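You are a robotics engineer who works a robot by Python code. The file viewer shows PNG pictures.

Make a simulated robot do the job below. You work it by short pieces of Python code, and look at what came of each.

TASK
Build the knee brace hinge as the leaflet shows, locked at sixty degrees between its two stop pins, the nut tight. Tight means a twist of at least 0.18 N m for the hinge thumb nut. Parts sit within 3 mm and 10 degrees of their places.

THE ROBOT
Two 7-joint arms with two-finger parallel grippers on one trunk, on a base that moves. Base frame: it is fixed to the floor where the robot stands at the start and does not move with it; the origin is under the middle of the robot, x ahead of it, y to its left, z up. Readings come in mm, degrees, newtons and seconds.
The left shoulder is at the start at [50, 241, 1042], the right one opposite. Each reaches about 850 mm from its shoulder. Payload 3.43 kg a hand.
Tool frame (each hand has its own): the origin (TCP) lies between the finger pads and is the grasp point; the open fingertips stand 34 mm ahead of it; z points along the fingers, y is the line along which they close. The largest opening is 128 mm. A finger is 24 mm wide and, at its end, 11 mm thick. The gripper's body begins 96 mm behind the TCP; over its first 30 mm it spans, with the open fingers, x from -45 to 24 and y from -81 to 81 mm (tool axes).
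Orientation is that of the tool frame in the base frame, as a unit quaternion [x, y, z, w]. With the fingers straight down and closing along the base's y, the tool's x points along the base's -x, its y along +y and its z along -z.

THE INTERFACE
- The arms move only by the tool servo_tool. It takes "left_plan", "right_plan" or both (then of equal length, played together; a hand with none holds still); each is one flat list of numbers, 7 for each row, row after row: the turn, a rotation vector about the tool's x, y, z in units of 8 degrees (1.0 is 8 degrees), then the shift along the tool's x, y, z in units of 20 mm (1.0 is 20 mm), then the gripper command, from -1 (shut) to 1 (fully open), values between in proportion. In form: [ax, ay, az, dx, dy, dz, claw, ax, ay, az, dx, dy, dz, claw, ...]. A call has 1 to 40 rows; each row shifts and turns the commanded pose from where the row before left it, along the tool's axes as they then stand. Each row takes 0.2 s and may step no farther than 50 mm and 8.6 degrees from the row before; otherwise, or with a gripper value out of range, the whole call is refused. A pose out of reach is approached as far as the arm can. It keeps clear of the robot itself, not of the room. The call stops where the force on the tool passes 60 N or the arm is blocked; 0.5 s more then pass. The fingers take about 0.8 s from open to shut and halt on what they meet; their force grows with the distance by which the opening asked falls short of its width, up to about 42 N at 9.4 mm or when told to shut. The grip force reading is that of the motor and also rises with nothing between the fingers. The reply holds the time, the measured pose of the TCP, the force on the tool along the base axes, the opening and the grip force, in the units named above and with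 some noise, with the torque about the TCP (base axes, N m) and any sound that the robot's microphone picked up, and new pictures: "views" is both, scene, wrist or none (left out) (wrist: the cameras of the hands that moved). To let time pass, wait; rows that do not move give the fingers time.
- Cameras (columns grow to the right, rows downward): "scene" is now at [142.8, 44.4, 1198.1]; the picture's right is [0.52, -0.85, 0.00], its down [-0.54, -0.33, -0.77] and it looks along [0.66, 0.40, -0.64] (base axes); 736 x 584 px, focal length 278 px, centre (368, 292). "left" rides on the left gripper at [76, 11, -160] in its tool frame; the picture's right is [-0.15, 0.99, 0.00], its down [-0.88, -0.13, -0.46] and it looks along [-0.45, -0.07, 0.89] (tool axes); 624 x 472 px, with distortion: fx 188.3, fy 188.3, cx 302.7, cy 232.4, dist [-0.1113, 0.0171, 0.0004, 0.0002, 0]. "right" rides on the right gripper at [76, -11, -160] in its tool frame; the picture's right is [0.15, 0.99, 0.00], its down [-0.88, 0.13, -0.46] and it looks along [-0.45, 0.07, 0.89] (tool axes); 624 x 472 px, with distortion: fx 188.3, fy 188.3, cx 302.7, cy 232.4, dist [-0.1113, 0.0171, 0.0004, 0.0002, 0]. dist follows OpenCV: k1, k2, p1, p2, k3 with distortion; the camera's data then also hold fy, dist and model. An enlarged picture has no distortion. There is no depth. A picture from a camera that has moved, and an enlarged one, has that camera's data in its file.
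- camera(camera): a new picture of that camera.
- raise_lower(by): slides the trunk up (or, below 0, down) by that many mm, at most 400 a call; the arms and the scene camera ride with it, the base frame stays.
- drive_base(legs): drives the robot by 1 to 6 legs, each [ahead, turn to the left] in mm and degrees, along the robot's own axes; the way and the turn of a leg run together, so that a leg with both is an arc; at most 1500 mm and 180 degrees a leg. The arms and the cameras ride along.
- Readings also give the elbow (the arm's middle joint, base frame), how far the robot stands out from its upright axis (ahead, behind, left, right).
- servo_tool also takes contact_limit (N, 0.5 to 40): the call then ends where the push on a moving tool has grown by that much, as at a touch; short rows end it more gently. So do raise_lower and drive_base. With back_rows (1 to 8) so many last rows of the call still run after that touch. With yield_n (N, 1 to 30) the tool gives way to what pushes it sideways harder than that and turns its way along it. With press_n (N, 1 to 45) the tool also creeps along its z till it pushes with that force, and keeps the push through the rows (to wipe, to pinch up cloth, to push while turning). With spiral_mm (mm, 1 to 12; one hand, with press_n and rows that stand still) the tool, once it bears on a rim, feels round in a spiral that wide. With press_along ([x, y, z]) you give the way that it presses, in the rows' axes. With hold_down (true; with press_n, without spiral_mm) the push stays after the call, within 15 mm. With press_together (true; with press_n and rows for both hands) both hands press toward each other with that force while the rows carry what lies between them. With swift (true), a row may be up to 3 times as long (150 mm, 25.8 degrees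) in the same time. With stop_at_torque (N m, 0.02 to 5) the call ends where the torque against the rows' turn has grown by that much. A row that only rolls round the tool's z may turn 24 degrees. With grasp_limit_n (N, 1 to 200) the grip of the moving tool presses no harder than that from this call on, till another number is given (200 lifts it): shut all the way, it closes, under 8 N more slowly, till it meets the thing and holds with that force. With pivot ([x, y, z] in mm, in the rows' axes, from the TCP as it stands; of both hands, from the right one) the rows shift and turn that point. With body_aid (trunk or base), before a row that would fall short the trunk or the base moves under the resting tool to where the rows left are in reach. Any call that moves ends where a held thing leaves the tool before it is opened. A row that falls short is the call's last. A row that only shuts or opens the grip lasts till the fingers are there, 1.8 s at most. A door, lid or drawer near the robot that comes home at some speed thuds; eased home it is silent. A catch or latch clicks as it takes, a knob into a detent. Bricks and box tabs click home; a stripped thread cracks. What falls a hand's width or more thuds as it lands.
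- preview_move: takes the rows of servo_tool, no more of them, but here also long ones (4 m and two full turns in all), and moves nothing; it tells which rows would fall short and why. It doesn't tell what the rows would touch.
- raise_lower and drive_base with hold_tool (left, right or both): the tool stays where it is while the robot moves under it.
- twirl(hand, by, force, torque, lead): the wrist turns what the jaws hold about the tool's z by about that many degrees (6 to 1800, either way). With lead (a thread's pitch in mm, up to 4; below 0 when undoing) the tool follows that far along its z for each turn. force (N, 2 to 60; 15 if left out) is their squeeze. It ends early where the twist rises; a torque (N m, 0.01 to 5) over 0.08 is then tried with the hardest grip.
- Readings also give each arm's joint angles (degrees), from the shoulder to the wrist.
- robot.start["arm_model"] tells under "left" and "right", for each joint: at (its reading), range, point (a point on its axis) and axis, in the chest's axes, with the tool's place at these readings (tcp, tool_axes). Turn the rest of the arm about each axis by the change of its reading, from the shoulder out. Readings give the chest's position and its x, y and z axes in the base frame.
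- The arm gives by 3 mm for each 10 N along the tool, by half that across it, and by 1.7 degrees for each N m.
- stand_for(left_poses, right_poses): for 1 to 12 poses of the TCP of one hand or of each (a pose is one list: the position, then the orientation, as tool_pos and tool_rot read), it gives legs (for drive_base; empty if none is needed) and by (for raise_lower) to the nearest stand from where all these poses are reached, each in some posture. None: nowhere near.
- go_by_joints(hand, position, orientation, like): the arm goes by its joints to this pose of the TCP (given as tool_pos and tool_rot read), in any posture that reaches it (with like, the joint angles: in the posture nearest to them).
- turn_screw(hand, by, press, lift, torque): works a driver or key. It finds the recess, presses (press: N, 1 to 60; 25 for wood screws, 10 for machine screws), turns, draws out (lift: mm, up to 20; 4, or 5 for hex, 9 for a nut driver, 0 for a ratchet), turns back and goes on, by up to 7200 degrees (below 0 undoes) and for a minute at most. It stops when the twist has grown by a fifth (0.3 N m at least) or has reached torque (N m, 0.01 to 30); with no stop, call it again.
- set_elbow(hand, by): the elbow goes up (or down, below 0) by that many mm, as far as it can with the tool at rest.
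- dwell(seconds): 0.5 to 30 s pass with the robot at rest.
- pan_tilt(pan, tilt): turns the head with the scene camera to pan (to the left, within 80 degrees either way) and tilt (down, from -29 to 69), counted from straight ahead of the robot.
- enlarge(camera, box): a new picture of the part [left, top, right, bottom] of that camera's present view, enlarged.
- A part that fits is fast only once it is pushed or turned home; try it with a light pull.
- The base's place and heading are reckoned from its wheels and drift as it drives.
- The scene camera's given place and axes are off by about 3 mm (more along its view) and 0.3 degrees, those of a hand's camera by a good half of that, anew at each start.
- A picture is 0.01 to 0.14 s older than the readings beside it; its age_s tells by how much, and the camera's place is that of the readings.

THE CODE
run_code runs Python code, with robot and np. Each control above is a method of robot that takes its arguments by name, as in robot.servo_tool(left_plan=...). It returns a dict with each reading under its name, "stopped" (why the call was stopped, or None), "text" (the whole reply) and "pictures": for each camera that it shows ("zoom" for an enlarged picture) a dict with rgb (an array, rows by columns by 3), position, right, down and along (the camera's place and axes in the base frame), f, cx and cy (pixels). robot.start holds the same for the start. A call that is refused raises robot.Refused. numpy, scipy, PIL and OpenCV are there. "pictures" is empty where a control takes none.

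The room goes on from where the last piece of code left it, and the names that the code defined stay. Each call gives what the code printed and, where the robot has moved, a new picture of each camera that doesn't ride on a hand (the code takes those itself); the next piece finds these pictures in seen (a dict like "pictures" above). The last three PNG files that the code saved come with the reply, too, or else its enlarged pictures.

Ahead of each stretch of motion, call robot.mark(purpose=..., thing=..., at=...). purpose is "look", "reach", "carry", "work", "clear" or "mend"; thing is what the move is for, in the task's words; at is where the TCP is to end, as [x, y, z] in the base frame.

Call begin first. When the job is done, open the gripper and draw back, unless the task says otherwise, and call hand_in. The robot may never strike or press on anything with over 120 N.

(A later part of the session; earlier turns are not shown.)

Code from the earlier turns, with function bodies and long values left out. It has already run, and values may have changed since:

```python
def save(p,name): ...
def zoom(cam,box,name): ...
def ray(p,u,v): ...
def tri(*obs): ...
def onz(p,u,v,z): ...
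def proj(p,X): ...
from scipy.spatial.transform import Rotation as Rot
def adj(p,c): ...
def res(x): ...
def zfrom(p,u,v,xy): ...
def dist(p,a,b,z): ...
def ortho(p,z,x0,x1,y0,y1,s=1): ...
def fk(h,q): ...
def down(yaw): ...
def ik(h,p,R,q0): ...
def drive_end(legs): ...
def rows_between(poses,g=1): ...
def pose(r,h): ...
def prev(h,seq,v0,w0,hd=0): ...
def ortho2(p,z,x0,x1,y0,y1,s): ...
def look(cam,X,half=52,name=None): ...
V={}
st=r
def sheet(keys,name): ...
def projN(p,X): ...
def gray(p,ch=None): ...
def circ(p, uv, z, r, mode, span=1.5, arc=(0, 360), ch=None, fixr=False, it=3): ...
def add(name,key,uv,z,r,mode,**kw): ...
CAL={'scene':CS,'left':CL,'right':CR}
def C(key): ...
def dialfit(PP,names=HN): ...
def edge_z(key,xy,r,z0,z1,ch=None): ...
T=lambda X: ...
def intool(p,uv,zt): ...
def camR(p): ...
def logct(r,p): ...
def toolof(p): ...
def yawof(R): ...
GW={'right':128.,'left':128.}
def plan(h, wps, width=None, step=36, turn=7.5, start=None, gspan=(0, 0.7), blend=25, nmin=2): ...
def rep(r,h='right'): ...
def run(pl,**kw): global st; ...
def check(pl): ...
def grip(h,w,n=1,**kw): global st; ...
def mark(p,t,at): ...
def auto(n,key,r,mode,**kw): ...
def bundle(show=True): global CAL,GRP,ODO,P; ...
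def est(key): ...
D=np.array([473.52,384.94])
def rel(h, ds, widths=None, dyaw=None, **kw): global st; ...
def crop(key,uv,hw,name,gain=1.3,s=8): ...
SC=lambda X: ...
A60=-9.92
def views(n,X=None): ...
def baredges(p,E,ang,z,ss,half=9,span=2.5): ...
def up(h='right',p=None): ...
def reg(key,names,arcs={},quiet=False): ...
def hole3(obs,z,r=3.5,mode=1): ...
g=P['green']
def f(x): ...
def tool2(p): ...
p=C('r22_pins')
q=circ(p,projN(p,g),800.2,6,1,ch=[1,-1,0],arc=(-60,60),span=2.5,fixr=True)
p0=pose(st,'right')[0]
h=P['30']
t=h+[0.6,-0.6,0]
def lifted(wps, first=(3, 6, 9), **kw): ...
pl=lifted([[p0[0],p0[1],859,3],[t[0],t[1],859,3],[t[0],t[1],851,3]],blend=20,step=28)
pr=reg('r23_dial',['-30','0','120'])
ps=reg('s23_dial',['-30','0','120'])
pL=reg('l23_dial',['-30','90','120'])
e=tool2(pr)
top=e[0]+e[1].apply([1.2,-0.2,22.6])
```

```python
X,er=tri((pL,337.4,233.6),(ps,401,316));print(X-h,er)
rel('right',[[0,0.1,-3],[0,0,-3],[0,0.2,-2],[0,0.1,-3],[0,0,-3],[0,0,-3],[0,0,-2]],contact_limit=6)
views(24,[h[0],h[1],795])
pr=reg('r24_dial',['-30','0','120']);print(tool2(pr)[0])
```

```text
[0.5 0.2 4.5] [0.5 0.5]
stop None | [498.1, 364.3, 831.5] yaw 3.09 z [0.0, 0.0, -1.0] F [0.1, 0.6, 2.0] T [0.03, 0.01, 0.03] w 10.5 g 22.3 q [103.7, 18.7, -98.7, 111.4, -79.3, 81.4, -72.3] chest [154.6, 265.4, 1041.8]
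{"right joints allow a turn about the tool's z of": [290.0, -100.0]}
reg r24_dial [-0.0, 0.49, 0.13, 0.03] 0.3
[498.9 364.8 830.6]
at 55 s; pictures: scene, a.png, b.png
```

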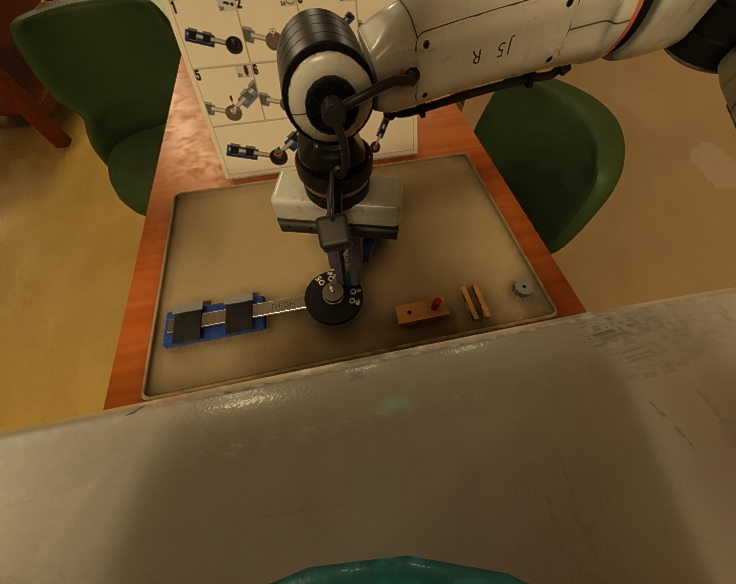

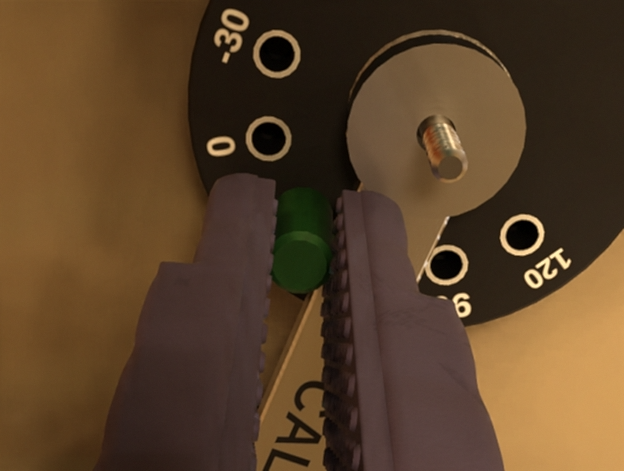

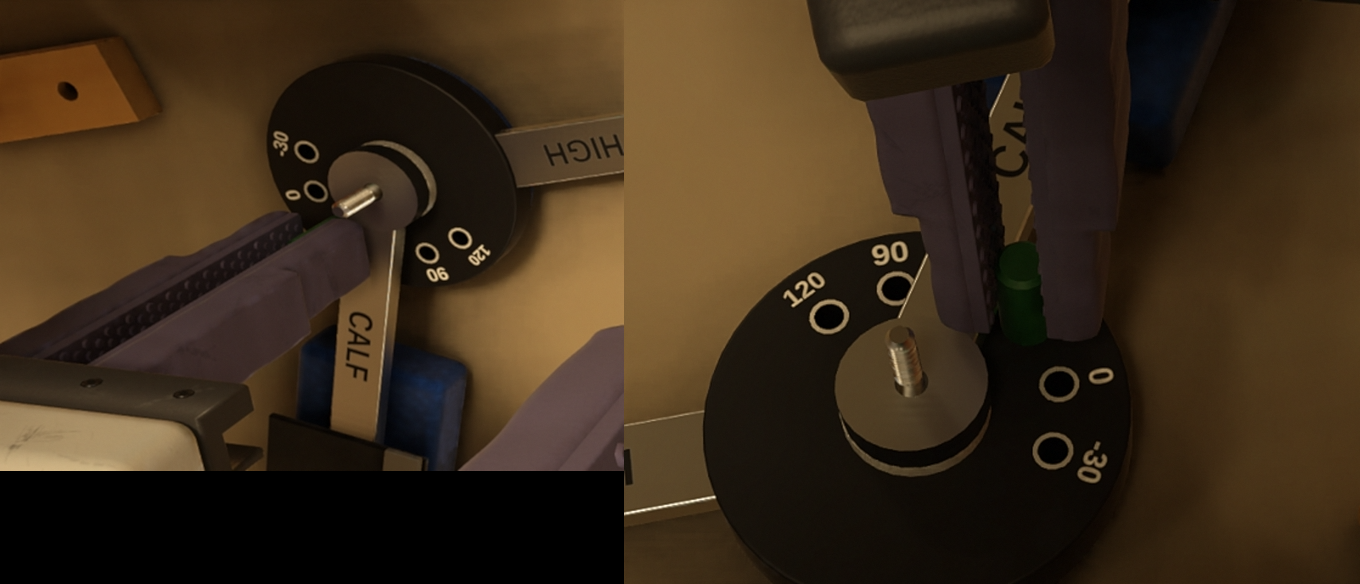

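```python
p0=pose(st,'right')[0];g=P['red']
mark('work','green stop pin',p0)
rel('right',[[0,0,-1.2],[0,0,-1.2]])
V['r25_dial']=look('right',[h[0],h[1],795]);print(tool2(reg('r25_dial',['-30','0','120']))[0])
mark('clear','green stop pin',[p0[0],p0[1],858])
rel('right',[[0,0,2.4],[0,0,0]],widths=[19,19])
p0=pose(st,'right')[0]
pl=plan('right',[[p0[0],p0[1],860,3],[g[0],g[1],860,38],[g[0],g[1],843,38]],blend=14,start=up(),width=22,gspan=(0.3,0.6));check(pl)
mark('reach','red stop pin',[g[0],g[1],826]);run(pl)
V['r26_pins']=look('right',g,52,'a.png')
V['s26_dial']=look('scene',[D[0]+10,D[1],795],50);V['l26_dial']=look('left',[D[0]+10,D[1],795],40);sheet(['l26_dial','s26_dial'],'b.png')
p=C('r26_pins');e=tool2(p);q=circ(p,projN(p,g),800.2,6,1,ch=[-1,2,0],arc=(-50,130),span=2.5,fixr=True);print(e[0],q,e[1].inv().apply(q[3]-e[0]))
```

```text
stop None | [498.1, 364.4, 831.4] yaw 3.09 z [0.0019, 0.0021, -1.0] F [-0.1, -1.1, 7.2] T [-0.04, -0.03, -0.01] w 10.5 g 22.3 q [103.6, 18.7, -98.7, 111.4, -79.4, 81.3, -72.3] chest [154.3, 265.2, 1041.9]
{"right joints allow a turn about the tool's z of": [290.0, -100.0]}
reg r25_dial [0.01, 0.56, 0.12, 0.04] 0.2
[498.9 364.9 830.5]
stop None | [499.1, 364.0, 830.5] yaw 3.09 z [0.0019, 0.0021, -1.0] F [-0.3, -0.2, -0.2] T [-0.01, 0.0, 0.05] w 18.5 g 0.0 q [103.6, 18.6, -98.8, 111.5, -79.5, 81.3, -72.2] chest [154.6, 265.4, 1041.6]
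{"right joints allow a turn about the tool's z of": [290.0, -100.0]}
8 rows every row is in reach
stop None | [477.6, 227.1, 845.0] yaw 38.03 z [-0.005, -0.0038, -1.0] F [1.1, -0.3, -0.3] T [0.0, 0.01, 0.02] w 21.6 g 0.2 q [104.2, 44.8, -95.1, 136.7, -79.2, 86.2, -107.1] chest [154.7, 265.4, 1041.7]
{"right joints allow a turn about the tool's z of": [300.0, -60.0]}
[477.3 228.3 842.5] (array([307.2, 237.6]), 6, 0.030421487460364105, array([477.9, 227.4, 800.2])) [-0.1 -1.  42.3]
at 58 s; pictures: scene, a.png, b.png
```

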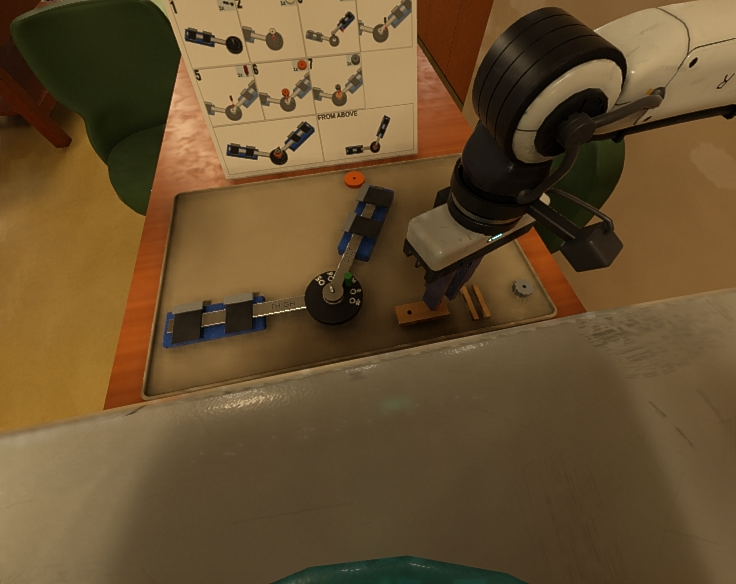

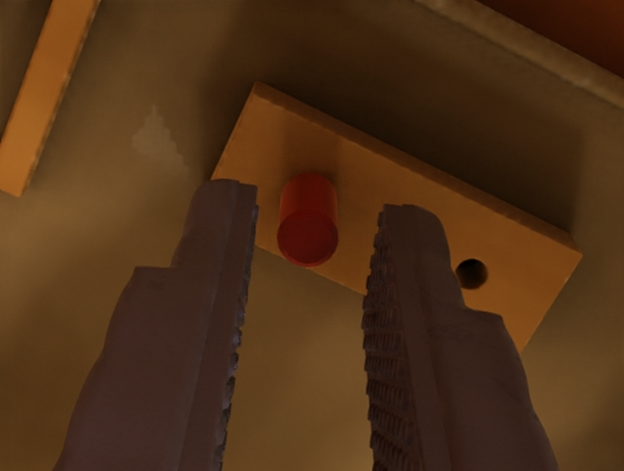

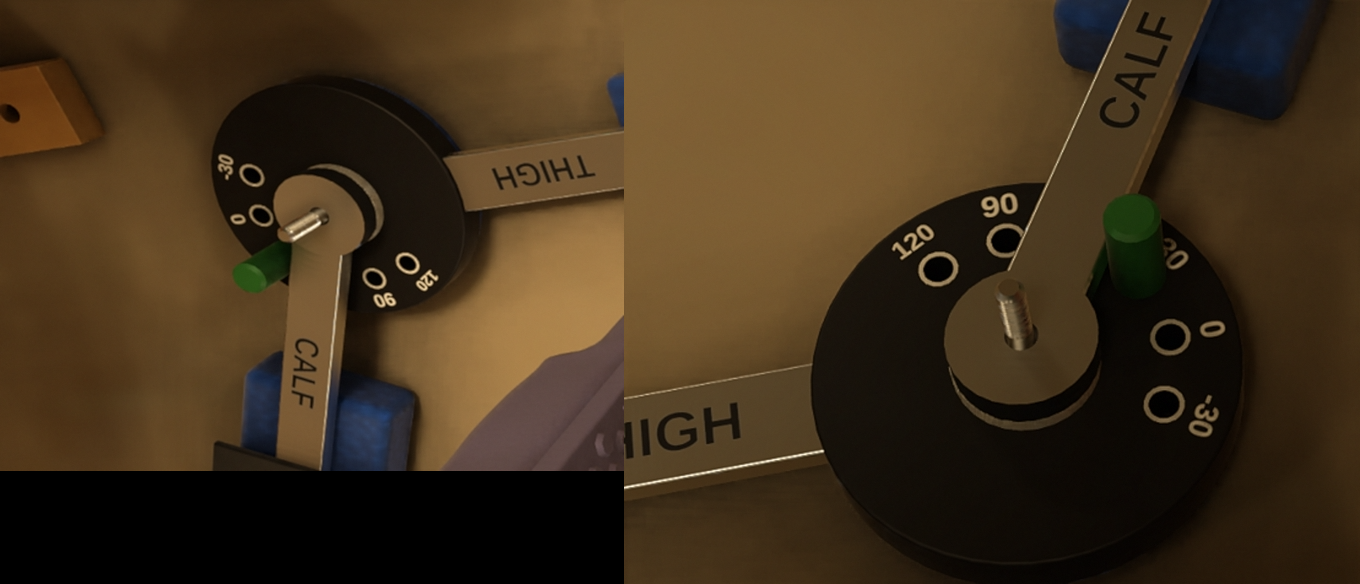

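```python
rel('right',[[0.3,-0.4,-6],[0.1,-0.1,-7.5],[0,0,-4.0]],widths=[22,22,22])
V['r27_pins']=look('right',g,40,'a.png')
p=C('r27_pins');e=tool2(p);q=circ(p,projN(p,g),800.2,6,1,ch=[-1,2,0],arc=(-40,120),span=2.5,fixr=True);pt=e[1].inv().apply(q[3]-e[0]);print(e[0],q,pt)
assert abs(pt[1])<1.2 and 21.8<pt[2]<25.5
grip('right',0,grasp_limit_n=25)
V['r28_pins']=look('right',g,40,'a.png')
p=C('r28_pins');e=tool2(p);q=circ(p,projN(p,g),800.2,6,1,ch=[-1,2,0],arc=(-20,100),span=2.5,fixr=True);pt=e[1].inv().apply(q[3]-e[0]);print(e[0],q,pt)
```

```text
stop None | [476.9, 225.3, 826.7] yaw 37.92 z [-0.0031, -0.0032, -1.0] F [-0.8, 0.1, -0.5] T [0.0, 0.02, -0.06] w 21.6 g 0.0 q [101.9, 44.6, -96.9, 137.1, -82.9, 85.0, -106.4] chest [154.6, 265.4, 1041.7]
{"right joints allow a turn about the tool's z of": [280.0, -60.0]}
[477.8 228.2 824.5] (array([305.7, 237.6]), 6, 0.02993468875154104, array([478.4, 227.7, 800.2])) [-0.3 -0.7 24.3]
stop None | [477.0, 225.1, 826.7] yaw 37.92 z [-0.0031, -0.0032, -1.0] F [-0.2, -0.3, 0.5] T [0.0, 0.01, -0.01] w 10.6 g 21.4 q [101.9, 44.6, -96.9, 137.1, -82.9, 85.0, -106.4] chest [154.6, 265.4, 1041.7]
{'left_mean force': [0.12, 0.14, 0.15], 'right_mean force': [0.06, -0.02, 0.13], "right joints allow a turn about the tool's z of": [280.0, -60.0]}
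[478.  228.1 824.5] (array([310.2, 239.6]), 6, 0.030110761073291137, array([478.3, 228.1, 800.2])) [-0.5 -0.1 24.3]
at 60 s; pictures: scene, a.png
```

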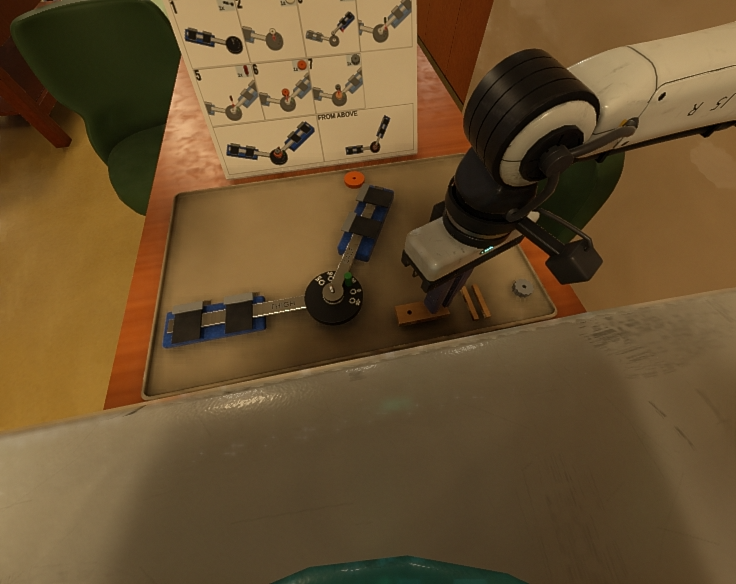

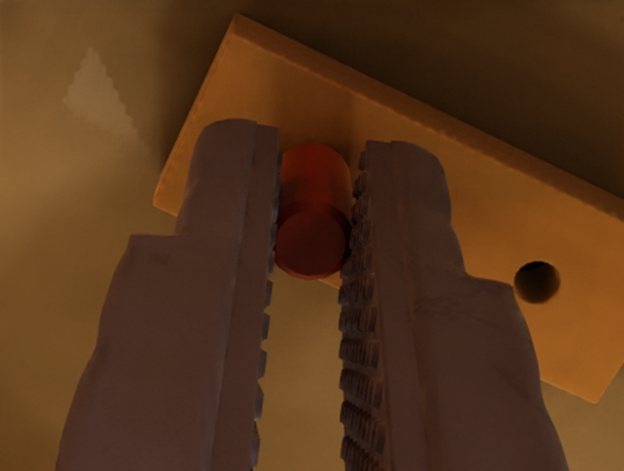

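```python
p0=pose(st,'right')[0];h=P['90'];t=h+[-0.5,-0.3,0]
mark('carry','red stop pin',[h[0],h[1],833])
pl=lifted([[p0[0],p0[1],862,38],[p0[0]+9,p0[1]+60,886,38],[t[0],t[1],886,38],[t[0],t[1],853.5,38]],blend=16,step=30);check(pl);run(pl)
views(29,[h[0],h[1],795])
```

```text
13 rows every row is in reach
stop None | [503.3, 396.6, 852.9] yaw 37.81 z [-0.0063, -0.0001, -1.0] F [-0.3, -0.1, -0.3] T [-0.01, -0.06, 0.01] w 10.6 g 22.1 q [102.8, 13.5, -94.7, 103.6, -78.0, 85.5, -109.0] chest [154.6, 265.3, 1042.1]
{"right joints allow a turn about the tool's z of": [320.0, -60.0]}
at 63 s; pictures: scene, a.png, b.png
```

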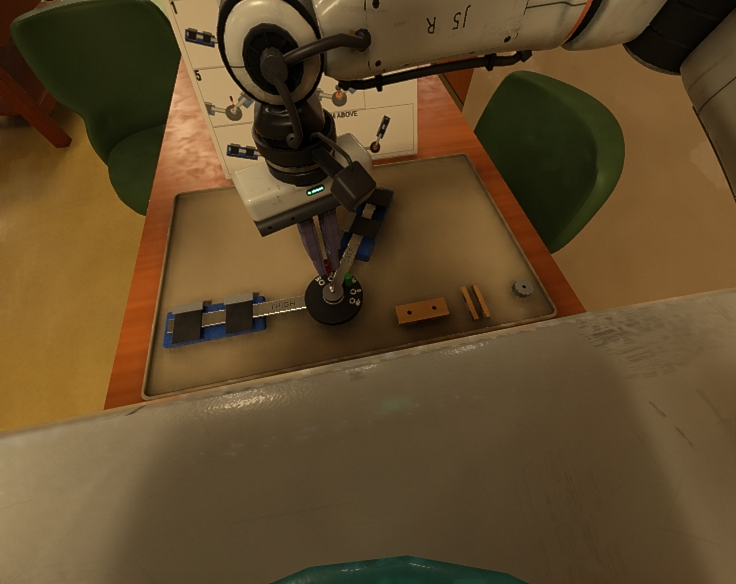

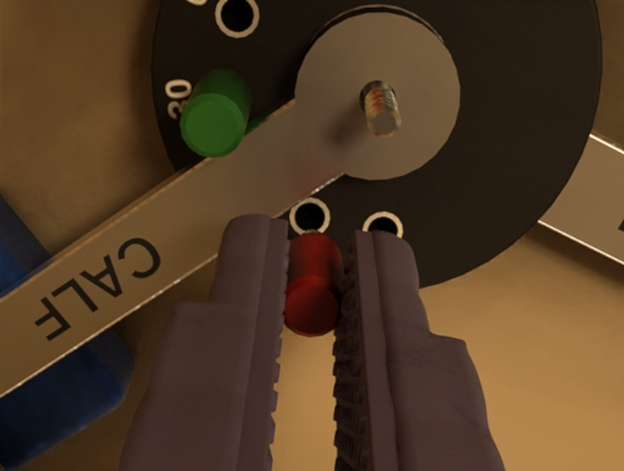

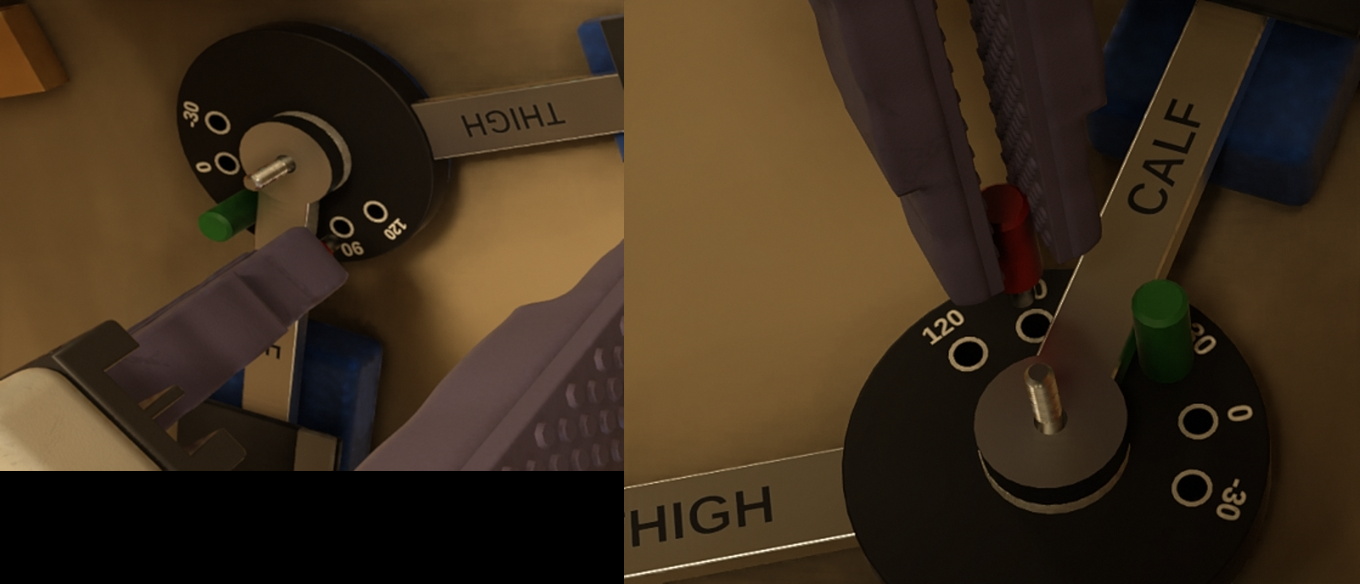

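```python
def redpos(n,rn=['0','90'],sn=['-30','0','120'],arcs={}):
    global pr,ps,pL
    pr=reg(f'r{n}_dial',rn,arcs=arcs);ps=reg(f's{n}_dial',sn);pL=reg(f'l{n}_dial',['-30','120'])
    e=tool2(pr);print(e[0],e[1].apply([0,0,1]).round(4).tolist())
    top=e[0]+e[1].apply(pt);print('top by tool',top,(top-h)[:2].round(2).tolist());ch=[-1,2,0]
    for dz in (-1,0,1):
        z=top[2]+dz
        a=circ(pr,projN(pr,top),z,6,1,ch=ch,arc=(-20,90),fixr=True)
        bt=top-[0,0,24.6]
        c=circ(pr,projN(pr,bt),z-24.6,6,1,ch=ch,arc=(160,280),fixr=True);d=circ(ps,projN(ps,bt),z-24.6,6,1,ch=ch,arc=(180,280),fixr=True)
        print(dz,[((x[3]-h)[:2].round(2).tolist(),round(x[2],2)) for x in (a,c,d)])
redpos(29,arcs={'0':(-90,170)})
print(baredges(pr,np.r_[D,795],A60,795,[20,45,55,65,75]).round(2).tolist())
sheet([crop('r29_dial',(312,265),75,None,2.2,4),crop('s29_dial',(395,270),75,None,2.5,4),crop('l29_dial',(332,240),37,None,2.5,8)],'a.png')
```

```text
reg r29_dial [0.92, -0.21, -0.46, -0.01] 0.1
reg s29_dial [-0.21, 0.19, -0.1, 0.08] 0.2
reg l29_dial [0.38, 0.62, 0.09, -0.01] 0.3
[503.7 397.5 851.3] [-0.0054, 0.0005, -1.0]
top by tool [504.  397.7 827. ] [1.3, 2.06]
-1 [([1.61, 2.39], 0.03), ([1.75, 2.69], 0.07), ([2.31, 2.88], 0.03)]
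0 [([1.29, 2.07], 0.03), ([1.52, 2.45], 0.06), ([1.72, 2.63], 0.04)]
1 [([0.97, 1.75], 0.03), ([1.29, 2.19], 0.09), ([1.13, 2.37], 0.03)]
[[20.0, -0.28, 17.95], [45.0, -0.35, 17.8], [55.0, -0.85, 19.0], [65.0, -0.88, 18.95], [75.0, -0.38, 17.85]]
at 63 s; pictures: a.png
```

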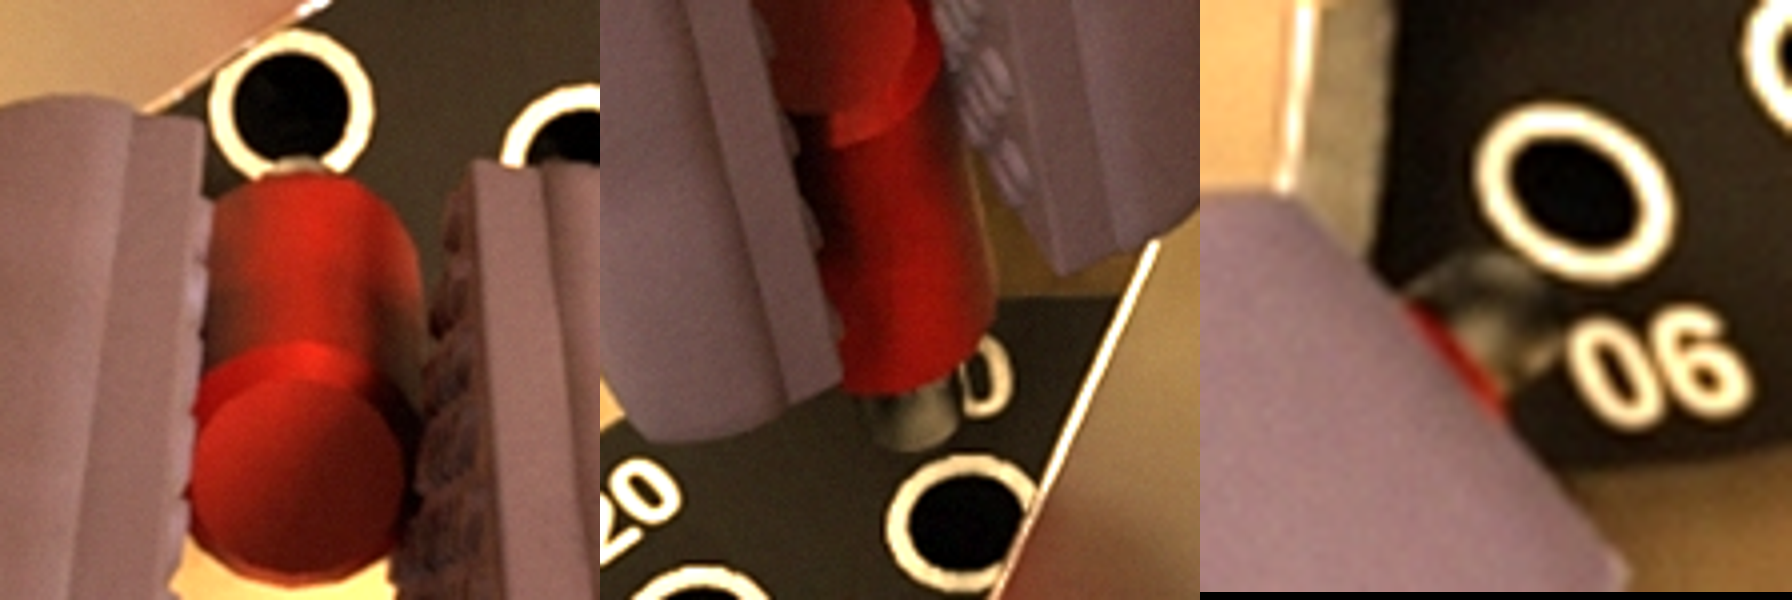

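```python
rel('right',[[-0.9,-1.4,-1.5],[-0.5,-0.8,-1.5]])
views(30,[h[0]-4,h[1]-4,792]);redpos(30,rn=['0','120'],arcs={'120':(140,280)})
```

```text
stop None | [502.9, 396.2, 852.1] yaw 37.81 z [-0.0063, -0.0001, -1.0] F [-0.1, 0.1, 0.0] T [0.02, -0.04, -0.01] w 10.6 g 21.7 q [102.7, 13.8, -94.8, 104.3, -78.3, 85.2, -108.6] chest [154.6, 265.4, 1042.1]
{"right joints allow a turn about the tool's z of": [320.0, -60.0]}
reg r30_dial [-0.37, -1.89, 0.64, -0.03] 0.3
reg s30_dial [-0.12, 0.22, -0.08, 0.07] 0.3
reg l30_dial [0.37, 0.35, -0.05, -0.02] 0.1
[501.8 395.8 849.7] [-0.0038, 0.0009, -1.0]
top by tool [502.2 396.1 825.3] [-0.55, 0.44]
-1 [([-0.28, 0.71], 0.03), ([-0.02, 0.99], 0.06), ([0.41, 1.33], 0.05)]
0 [([-0.6, 0.39], 0.03), ([-0.25, 0.76], 0.06), ([-0.18, 1.08], 0.05)]
1 [([-0.92, 0.08], 0.03), ([-0.48, 0.51], 0.06), ([-0.75, 0.84], 0.05)]
at 64 s; pictures: scene, a.png, b.png
```

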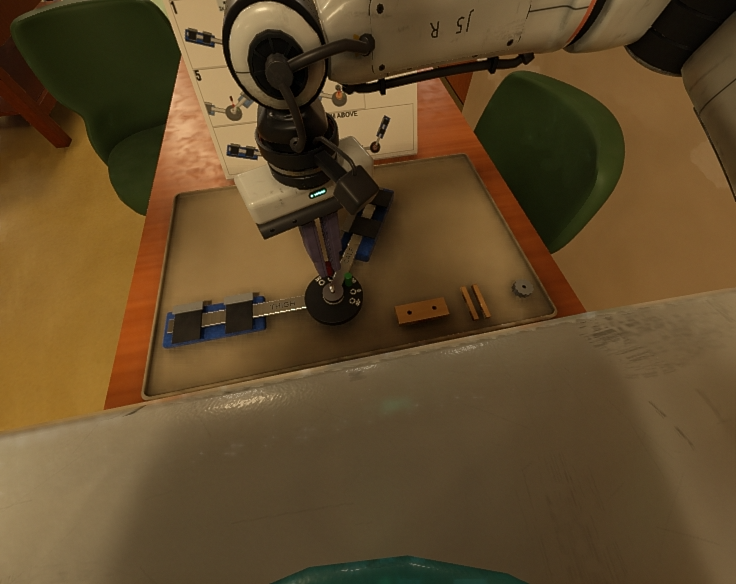

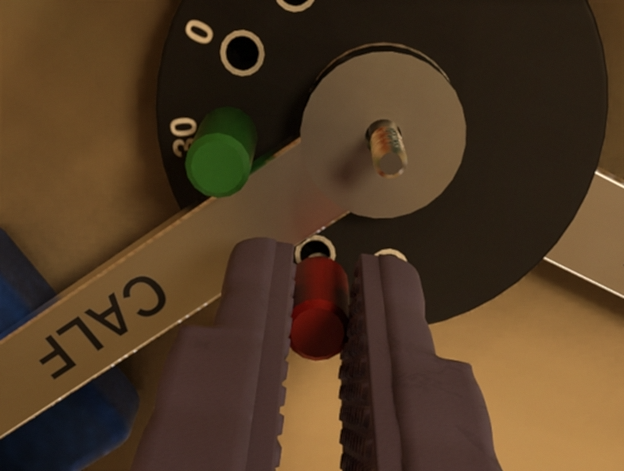

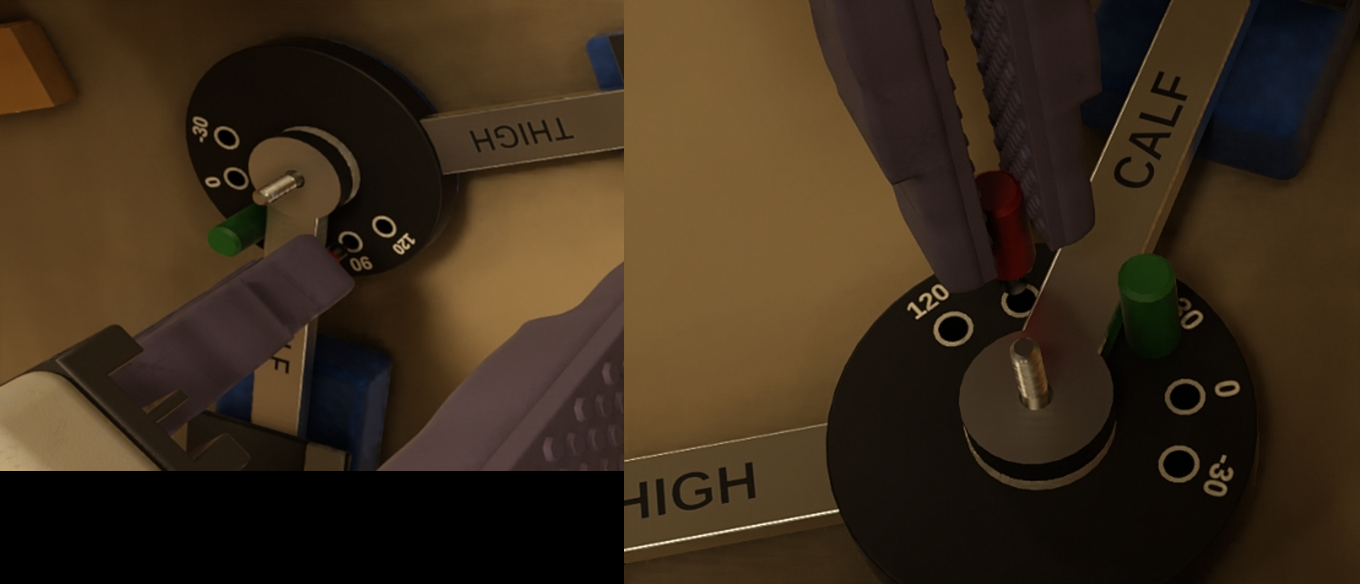

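```python
rel('right',[[0.1,-0.7,-2],[0,0,-2],[0,0,-3],[0,0,-3],[0,0,-3],[0,0,-3],[0,0,-2],[0,0,-1.2]],contact_limit=7)
views(31,[h[0]-4,h[1]-4,792]);pr=reg('r31_dial',['0']);print(tool2(pr)[0])
```

```text
stop None | [500.7, 394.9, 833.5] yaw 37.81 z [-0.0051, 0.0025, -1.0] F [0.2, -0.5, 6.0] T [-0.01, -0.02, -0.03] w 10.6 g 22.7 q [101.0, 13.7, -96.2, 104.8, -80.4, 83.7, -108.1] chest [154.4, 265.3, 1042.2]
{"right joints allow a turn about the tool's z of": [320.0, -60.0]}
reg r31_dial [1.07, -1.48, 0.0, 0.0] 0.1
[501.9 395.4 832.2]
at 65 s; pictures: scene, a.png, b.png
```

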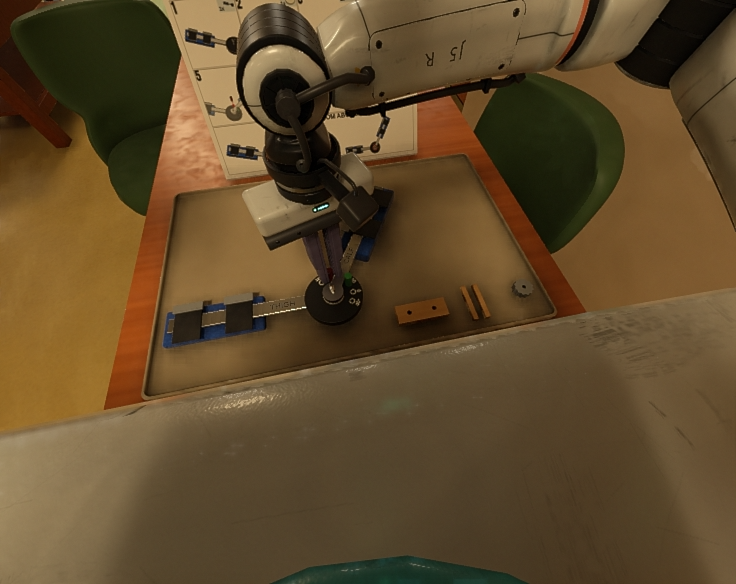

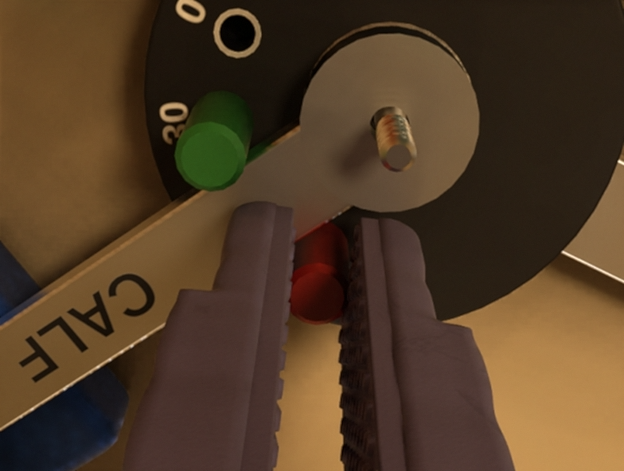

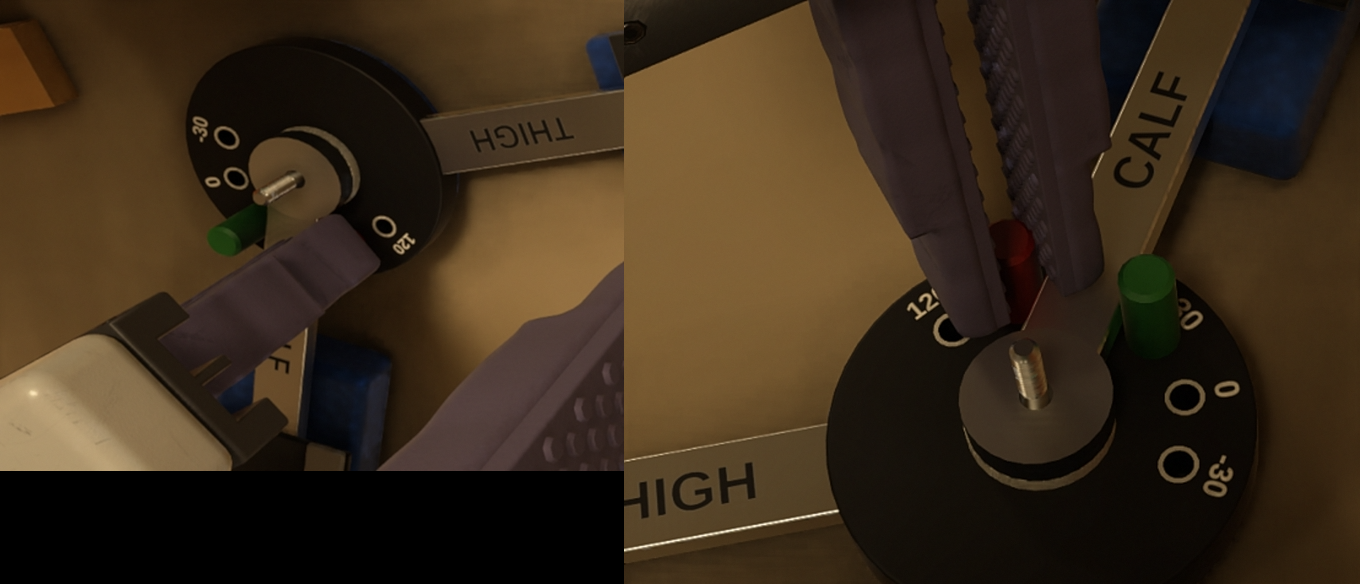

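```python
S0=adj(robot.start['pictures']['scene'],CAL['scene']);S2=adj(seen['scene'],CAL['scene'])
o,d1=ray(S2,227,178);_,d2=ray(S2,169,0);n_=np.cross(d1,d2);f=lambda X:Rot.from_euler('z',-20,degrees=True).apply(X)
LF=[]
for uv in [(305,138),(300,236)]:
    o0,d=ray(S0,*uv);LF.append(f(o0+d*((o-o0)@n_)/(d@n_)))
print(LF);assert LF[0][0]>940 and LF[1][0]>890
p0=pose(st,'right')[0];c=P['cap']
mark('clear','red stop pin',[p0[0],p0[1],862])
rel('right',[[0,0,2.0],[0,0,0]],widths=[19,19])
p0=pose(st,'right')[0]
pl=plan('right',[[p0[0],p0[1],864,38],[c[0]-2,c[1],860,15],[c[0]-2,c[1],822,15]],blend=16,start=up(),width=56,gspan=(0.2,0.7));check(pl)
mark('reach','orange cap',[c[0],c[1],800]);run(pl)
V['r32_cap']=look('right',c,52,'a.png')
V['s32_dial']=look('scene',[D[0]+10,D[1],795],50);V['l32_dial']=look('left',[D[0]+10,D[1],795],40);sheet(['l32_dial','s32_dial'],'b.png')
```

```text
[array([ 968.6,  349.4, 1036.2]), array([890.1, 375.6, 768.4])]
stop None | [499.5, 392.9, 831.6] yaw 37.81 z [-0.0044, 0.0006, -1.0] F [-0.1, -0.3, 0.3] T [0.01, -0.04, -0.01] w 18.6 g 0.1 q [100.9, 13.7, -96.3, 105.0, -80.5, 83.7, -108.0] chest [154.6, 265.4, 1042.0]
{"right joints allow a turn about the tool's z of": [320.0, -60.0]}
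11 rows every row is in reach
stop None | [753.1, 401.4, 822.8] yaw 15.4 z [-0.004, -0.0005, -1.0] F [-0.1, 0.0, 0.5] T [0.0, 0.0, 0.0] w 56.7 g 0.1 q [94.6, 3.8, -97.8, 41.5, -81.1, 88.7, -138.2] chest [155.0, 266.2, 1042.2]
{"right joints allow a turn about the tool's z of": [310.0, -30.0]}
at 69 s; pictures: scene, a.png, b.png
```

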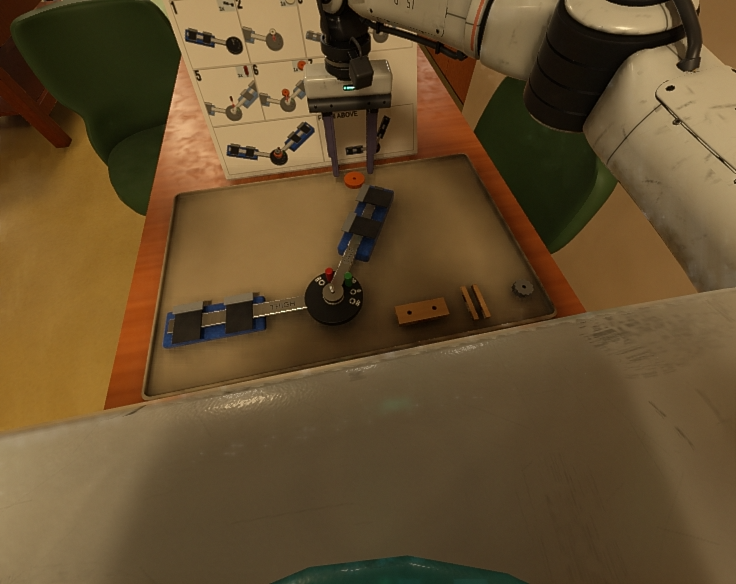

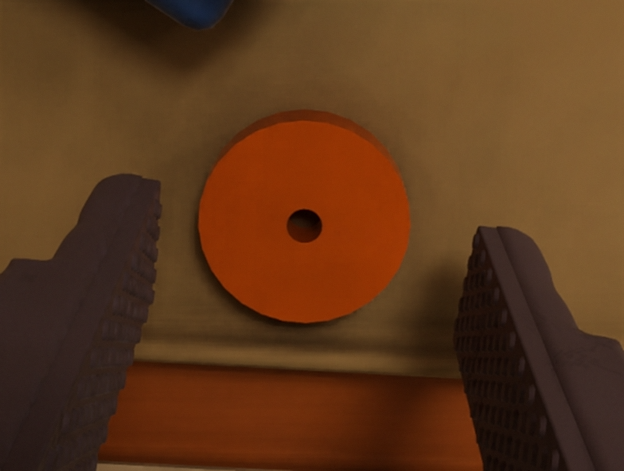

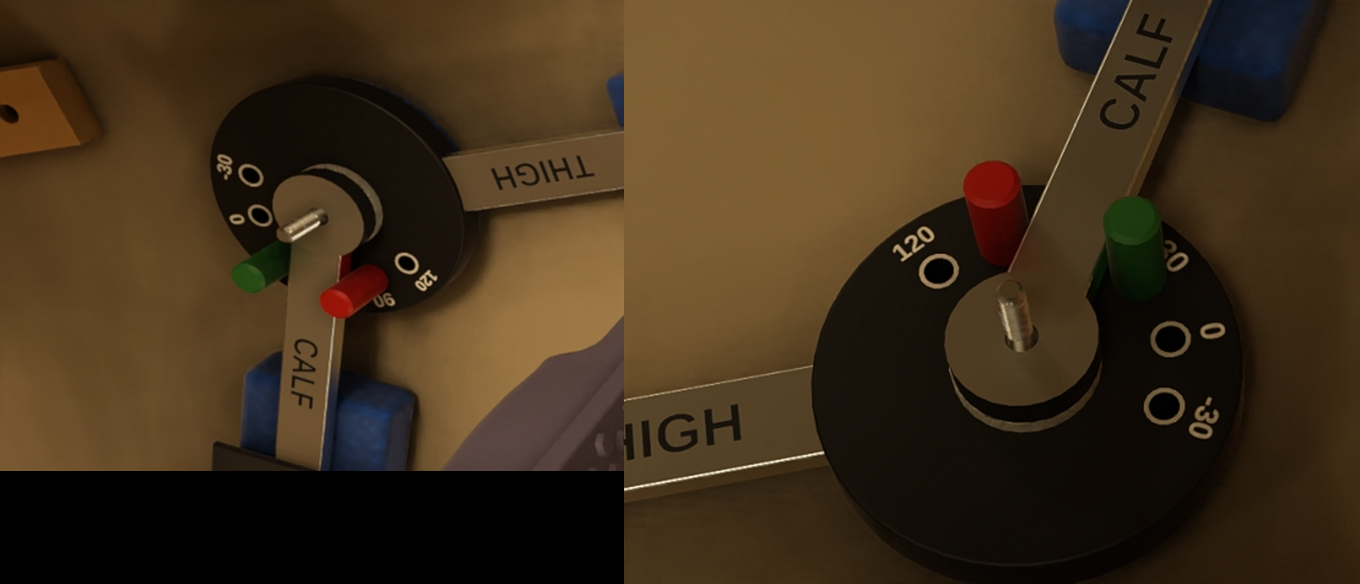

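```python
p=C('r32_cap');e=tool2(p)
for z in (771,772,773):
    q=circ(p,(304,226),z,3.5,1);q2=circ(p,(304,226),z,21,-1,ch=[1,-1,0]);print(z,round(q[1],3),round(q2[1],3),e[1].inv().apply(q[3]-e[0]),q[3]-e[0],q2[3])
print(e[0],edge_z('r32_cap',circ(p,(304,226),772,3.5,1)[3],21,757,768,ch=[1,-1.3,0]))
ps=reg('s32_dial',['-30','0','120']);pL=reg('l32_dial',['-30','0','120'])
print(tri((ps,508,219),(pL,248,277)),tri((ps,368,183),(pL,337,303)),P['30'],P['90'])
```

```text
771 3.511 21.057 [ 1.3 -2.  50.1] [ -1.   -2.2 -50.1] [752. 399. 771.]
772 3.494 20.958 [ 1.6 -2.  49.1] [ -1.4  -2.4 -49.1] [751.7 398.9 772. ]
773 3.477 20.857 [ 2.  -2.  48.1] [ -1.7  -2.5 -48.1] [751.3 398.7 773. ]
[753.  401.2 821.1] 763.3
reg s32_dial [0.01, 0.27, -0.13, 0.1] 0.3
reg l32_dial [0.47, 0.58, 0.03, 0.05] 0.1
(array([497.9, 365. , 807. ]), array([0.2, 0.2])) (array([502.6, 395.7, 806.7]), array([0.2, 0.2])) [497.4 365.  782.7] [502.7 395.6 782.7]
at 69 s; pictures: none, as the robot has not moved
```

```python
rel('right',[[-0.6,-1.0,-8],[-0.5,-0.8,-9],[0,0,-4.2]],widths=[54,52,52])
V['r33_cap']=look('right',c,52,'a.png');p=C('r33_cap');e=tool2(p);q=circ(p,projN(p,[751.7,398.9,771.8]),771.8,3.5,1,span=2.5);pt=e[1].inv().apply(q[3]-e[0]);print(q,pt)
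assert abs(pt[1])<2 and abs(pt[0])<3 and 25.6<pt[2]<29.5
grip('right',0,grasp_limit_n=25)
V['r34_cap']=look('right',c,52,'a.png');p=C('r34_cap');e=tool2(p);q=circ(p,projN(p,q[3]),771.8,3.5,1,span=2.5);pt=e[1].inv().apply(q[3]-e[0]);print(q,pt)
```

```text
stop None | [751.1, 399.9, 801.2] yaw 15.4 z [-0.004, -0.0005, -1.0] F [-0.4, -0.3, 0.2] T [0.0, 0.01, -0.02] w 53.5 g 0.1 q [92.7, 4.8, -98.4, 43.5, -81.9, 86.5, -137.2] chest [155.0, 266.2, 1042.1]
{"right joints allow a turn about the tool's z of": [310.0, -30.0]}
(array([310.4, 224.9]), np.float64(3.4740325897351356), 0.0008408667319257379, array([751.4, 400. , 771.8])) [-0.1 -0.2 26.2]
stop None | [751.3, 399.7, 801.2] yaw 15.4 z [-0.004, -0.0005, -1.0] F [0.4, 0.0, 0.0] T [-0.06, 0.01, -0.01] w 40.8 g 24.9 q [92.7, 4.8, -98.4, 43.5, -81.9, 86.5, -137.2] chest [155.0, 266.2, 1042.1]
{'left_mean force': [-0.27, 0.14, -0.06], 'right_mean force': [-0.09, -0.04, -0.06], "right joints allow a turn about the tool's z of": [310.0, -30.0]}
(array([310.3, 225.9]), np.float64(3.487271355837351), 0.0024725674487950933, array([751.8, 399.9, 771.8])) [-0.3 -0.2 26.1]
at 71 s; pictures: scene, a.png
```

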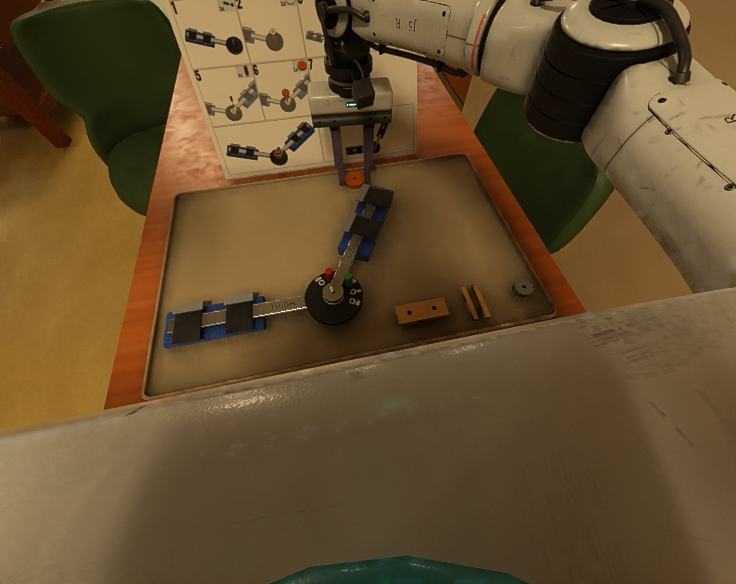

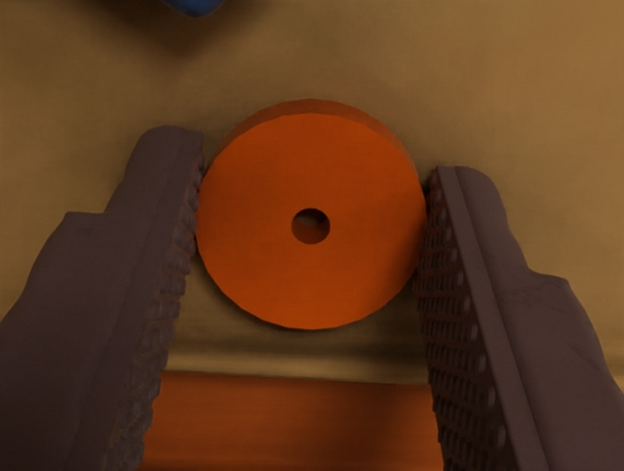

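```python
p0=pose(st,'right')[0]
mark('carry','orange cap',[D[0],D[1],832])
pl=lifted([[p0[0],p0[1],868,15],[D[0],D[1],868,A60],[D[0],D[1],858,A60]],first=(5,10),blend=20,step=34);check(pl);run(pl)
views(35,[D[0],D[1],808])
```

```text
14 rows every row is in reach
stop None | [471.9, 386.9, 859.3] yaw -9.98 z [-0.0042, -0.0016, -1.0] F [0.4, -0.4, -0.8] T [0.02, 0.01, -0.02] w 40.8 g 24.3 q [106.7, 13.1, -96.5, 109.2, -75.0, 82.2, -56.0] chest [155.3, 265.6, 1042.7]
{"right joints allow a turn about the tool's z of": [270.0, -110.0]}
at 74 s; pictures: scene, a.png, b.png
```

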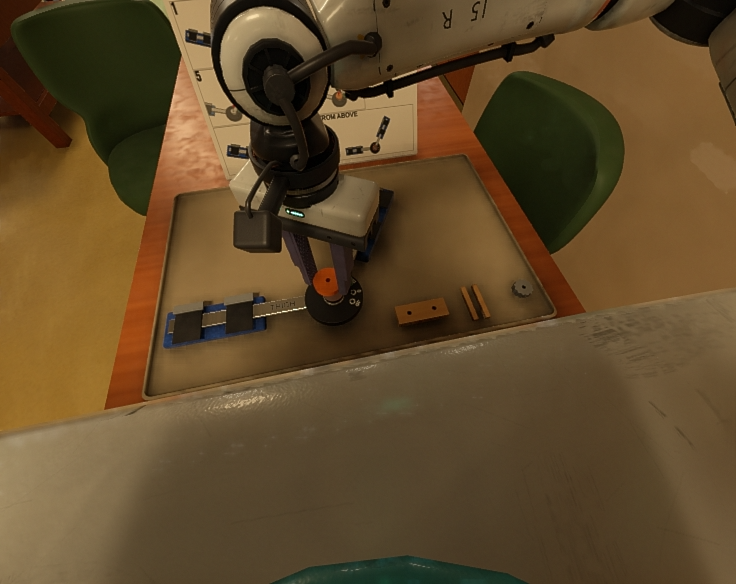

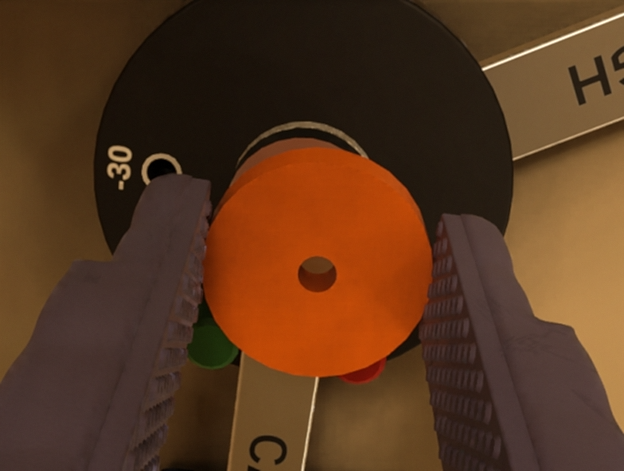

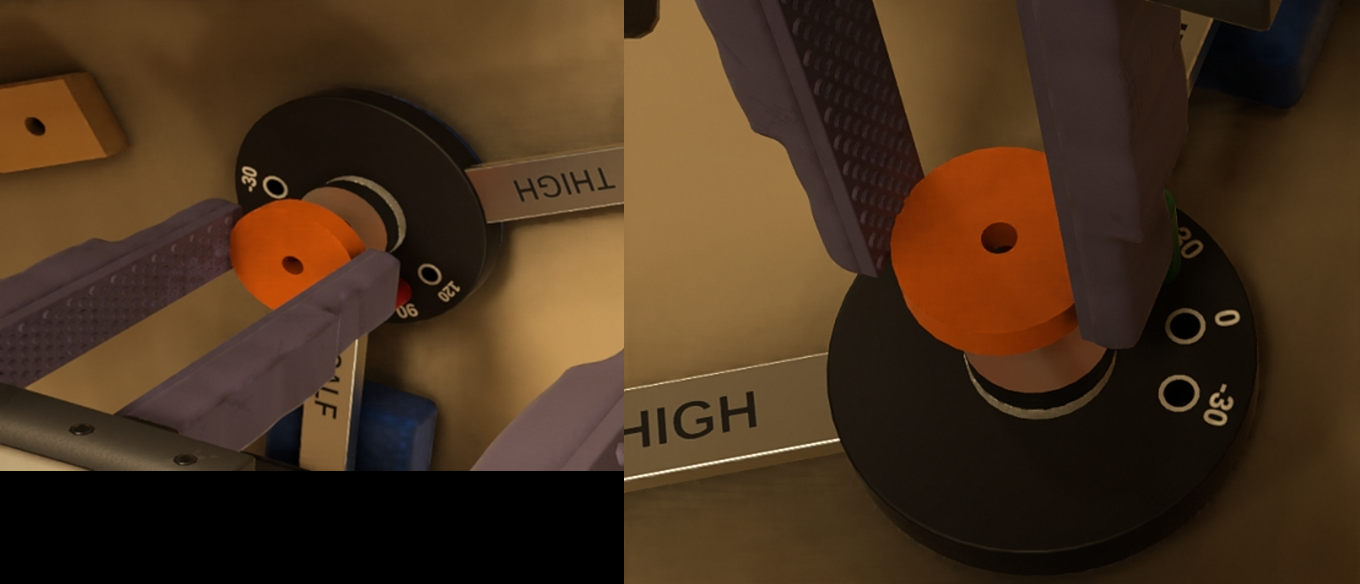

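```python
ps=reg('s35_dial',['-30','0']);pL=reg('l35_dial',['-30','120'])
X=hole3([(ps,(375,237),1),(pL,(292,265),1)],831)
DS=D+[-0.12,-0.08]
d=np.r_[DS-X[:2],826.5-X[2]]*[0.85,0.85,1];print(d)
assert np.linalg.norm(d[:2])<5 and -8<d[2]<0
rel('right',[d*0.6,d*0.4])
views(36,[D[0],D[1],808]);ps=reg('s36_dial',['-30','0']);pL=reg('l36_dial',['-30','120'])
Xg=np.r_[DS,826.5];X=hole3([(ps,projN(ps,Xg),1),(pL,projN(pL,Xg),1)],Xg[2])
```

```text
reg s35_dial [-0.08, 0.2, -0.02, 0.18] 0.1
reg l35_dial [0.57, 0.58, 0.04, 0.04] 0.1
centre-D [0.6, 3.4] z 829.17 err [0.11, 0.11] [([0.48, 3.38], np.float64(3.53), 0.03), ([0.72, 3.36], np.float64(3.47), 0.03)]
[-0.6 -3.  -2.7]
stop None | [473.5, 384.7, 855.8] yaw -10.1 z [-0.004, 0.0004, -1.0] F [0.3, -0.1, 0.6] T [0.04, 0.02, -0.04] w 40.8 g 24.3 q [106.6, 13.7, -96.7, 110.1, -75.4, 82.0, -55.7] chest [155.4, 265.6, 1042.7]
{"right joints allow a turn about the tool's z of": [270.0, -120.0]}
reg s36_dial [-0.13, 0.2, 0.01, 0.13] 0.1
reg l36_dial [0.55, 0.6, 0.07, 0.02] 0.2
centre-D [0.21, -0.22] z 826.92 err [0.08, 0.08] [([0.11, -0.23], np.float64(3.53), 0.03), ([0.3, -0.25], np.float64(3.46), 0.03)]
at 75 s; pictures: scene, a.png, b.png
```

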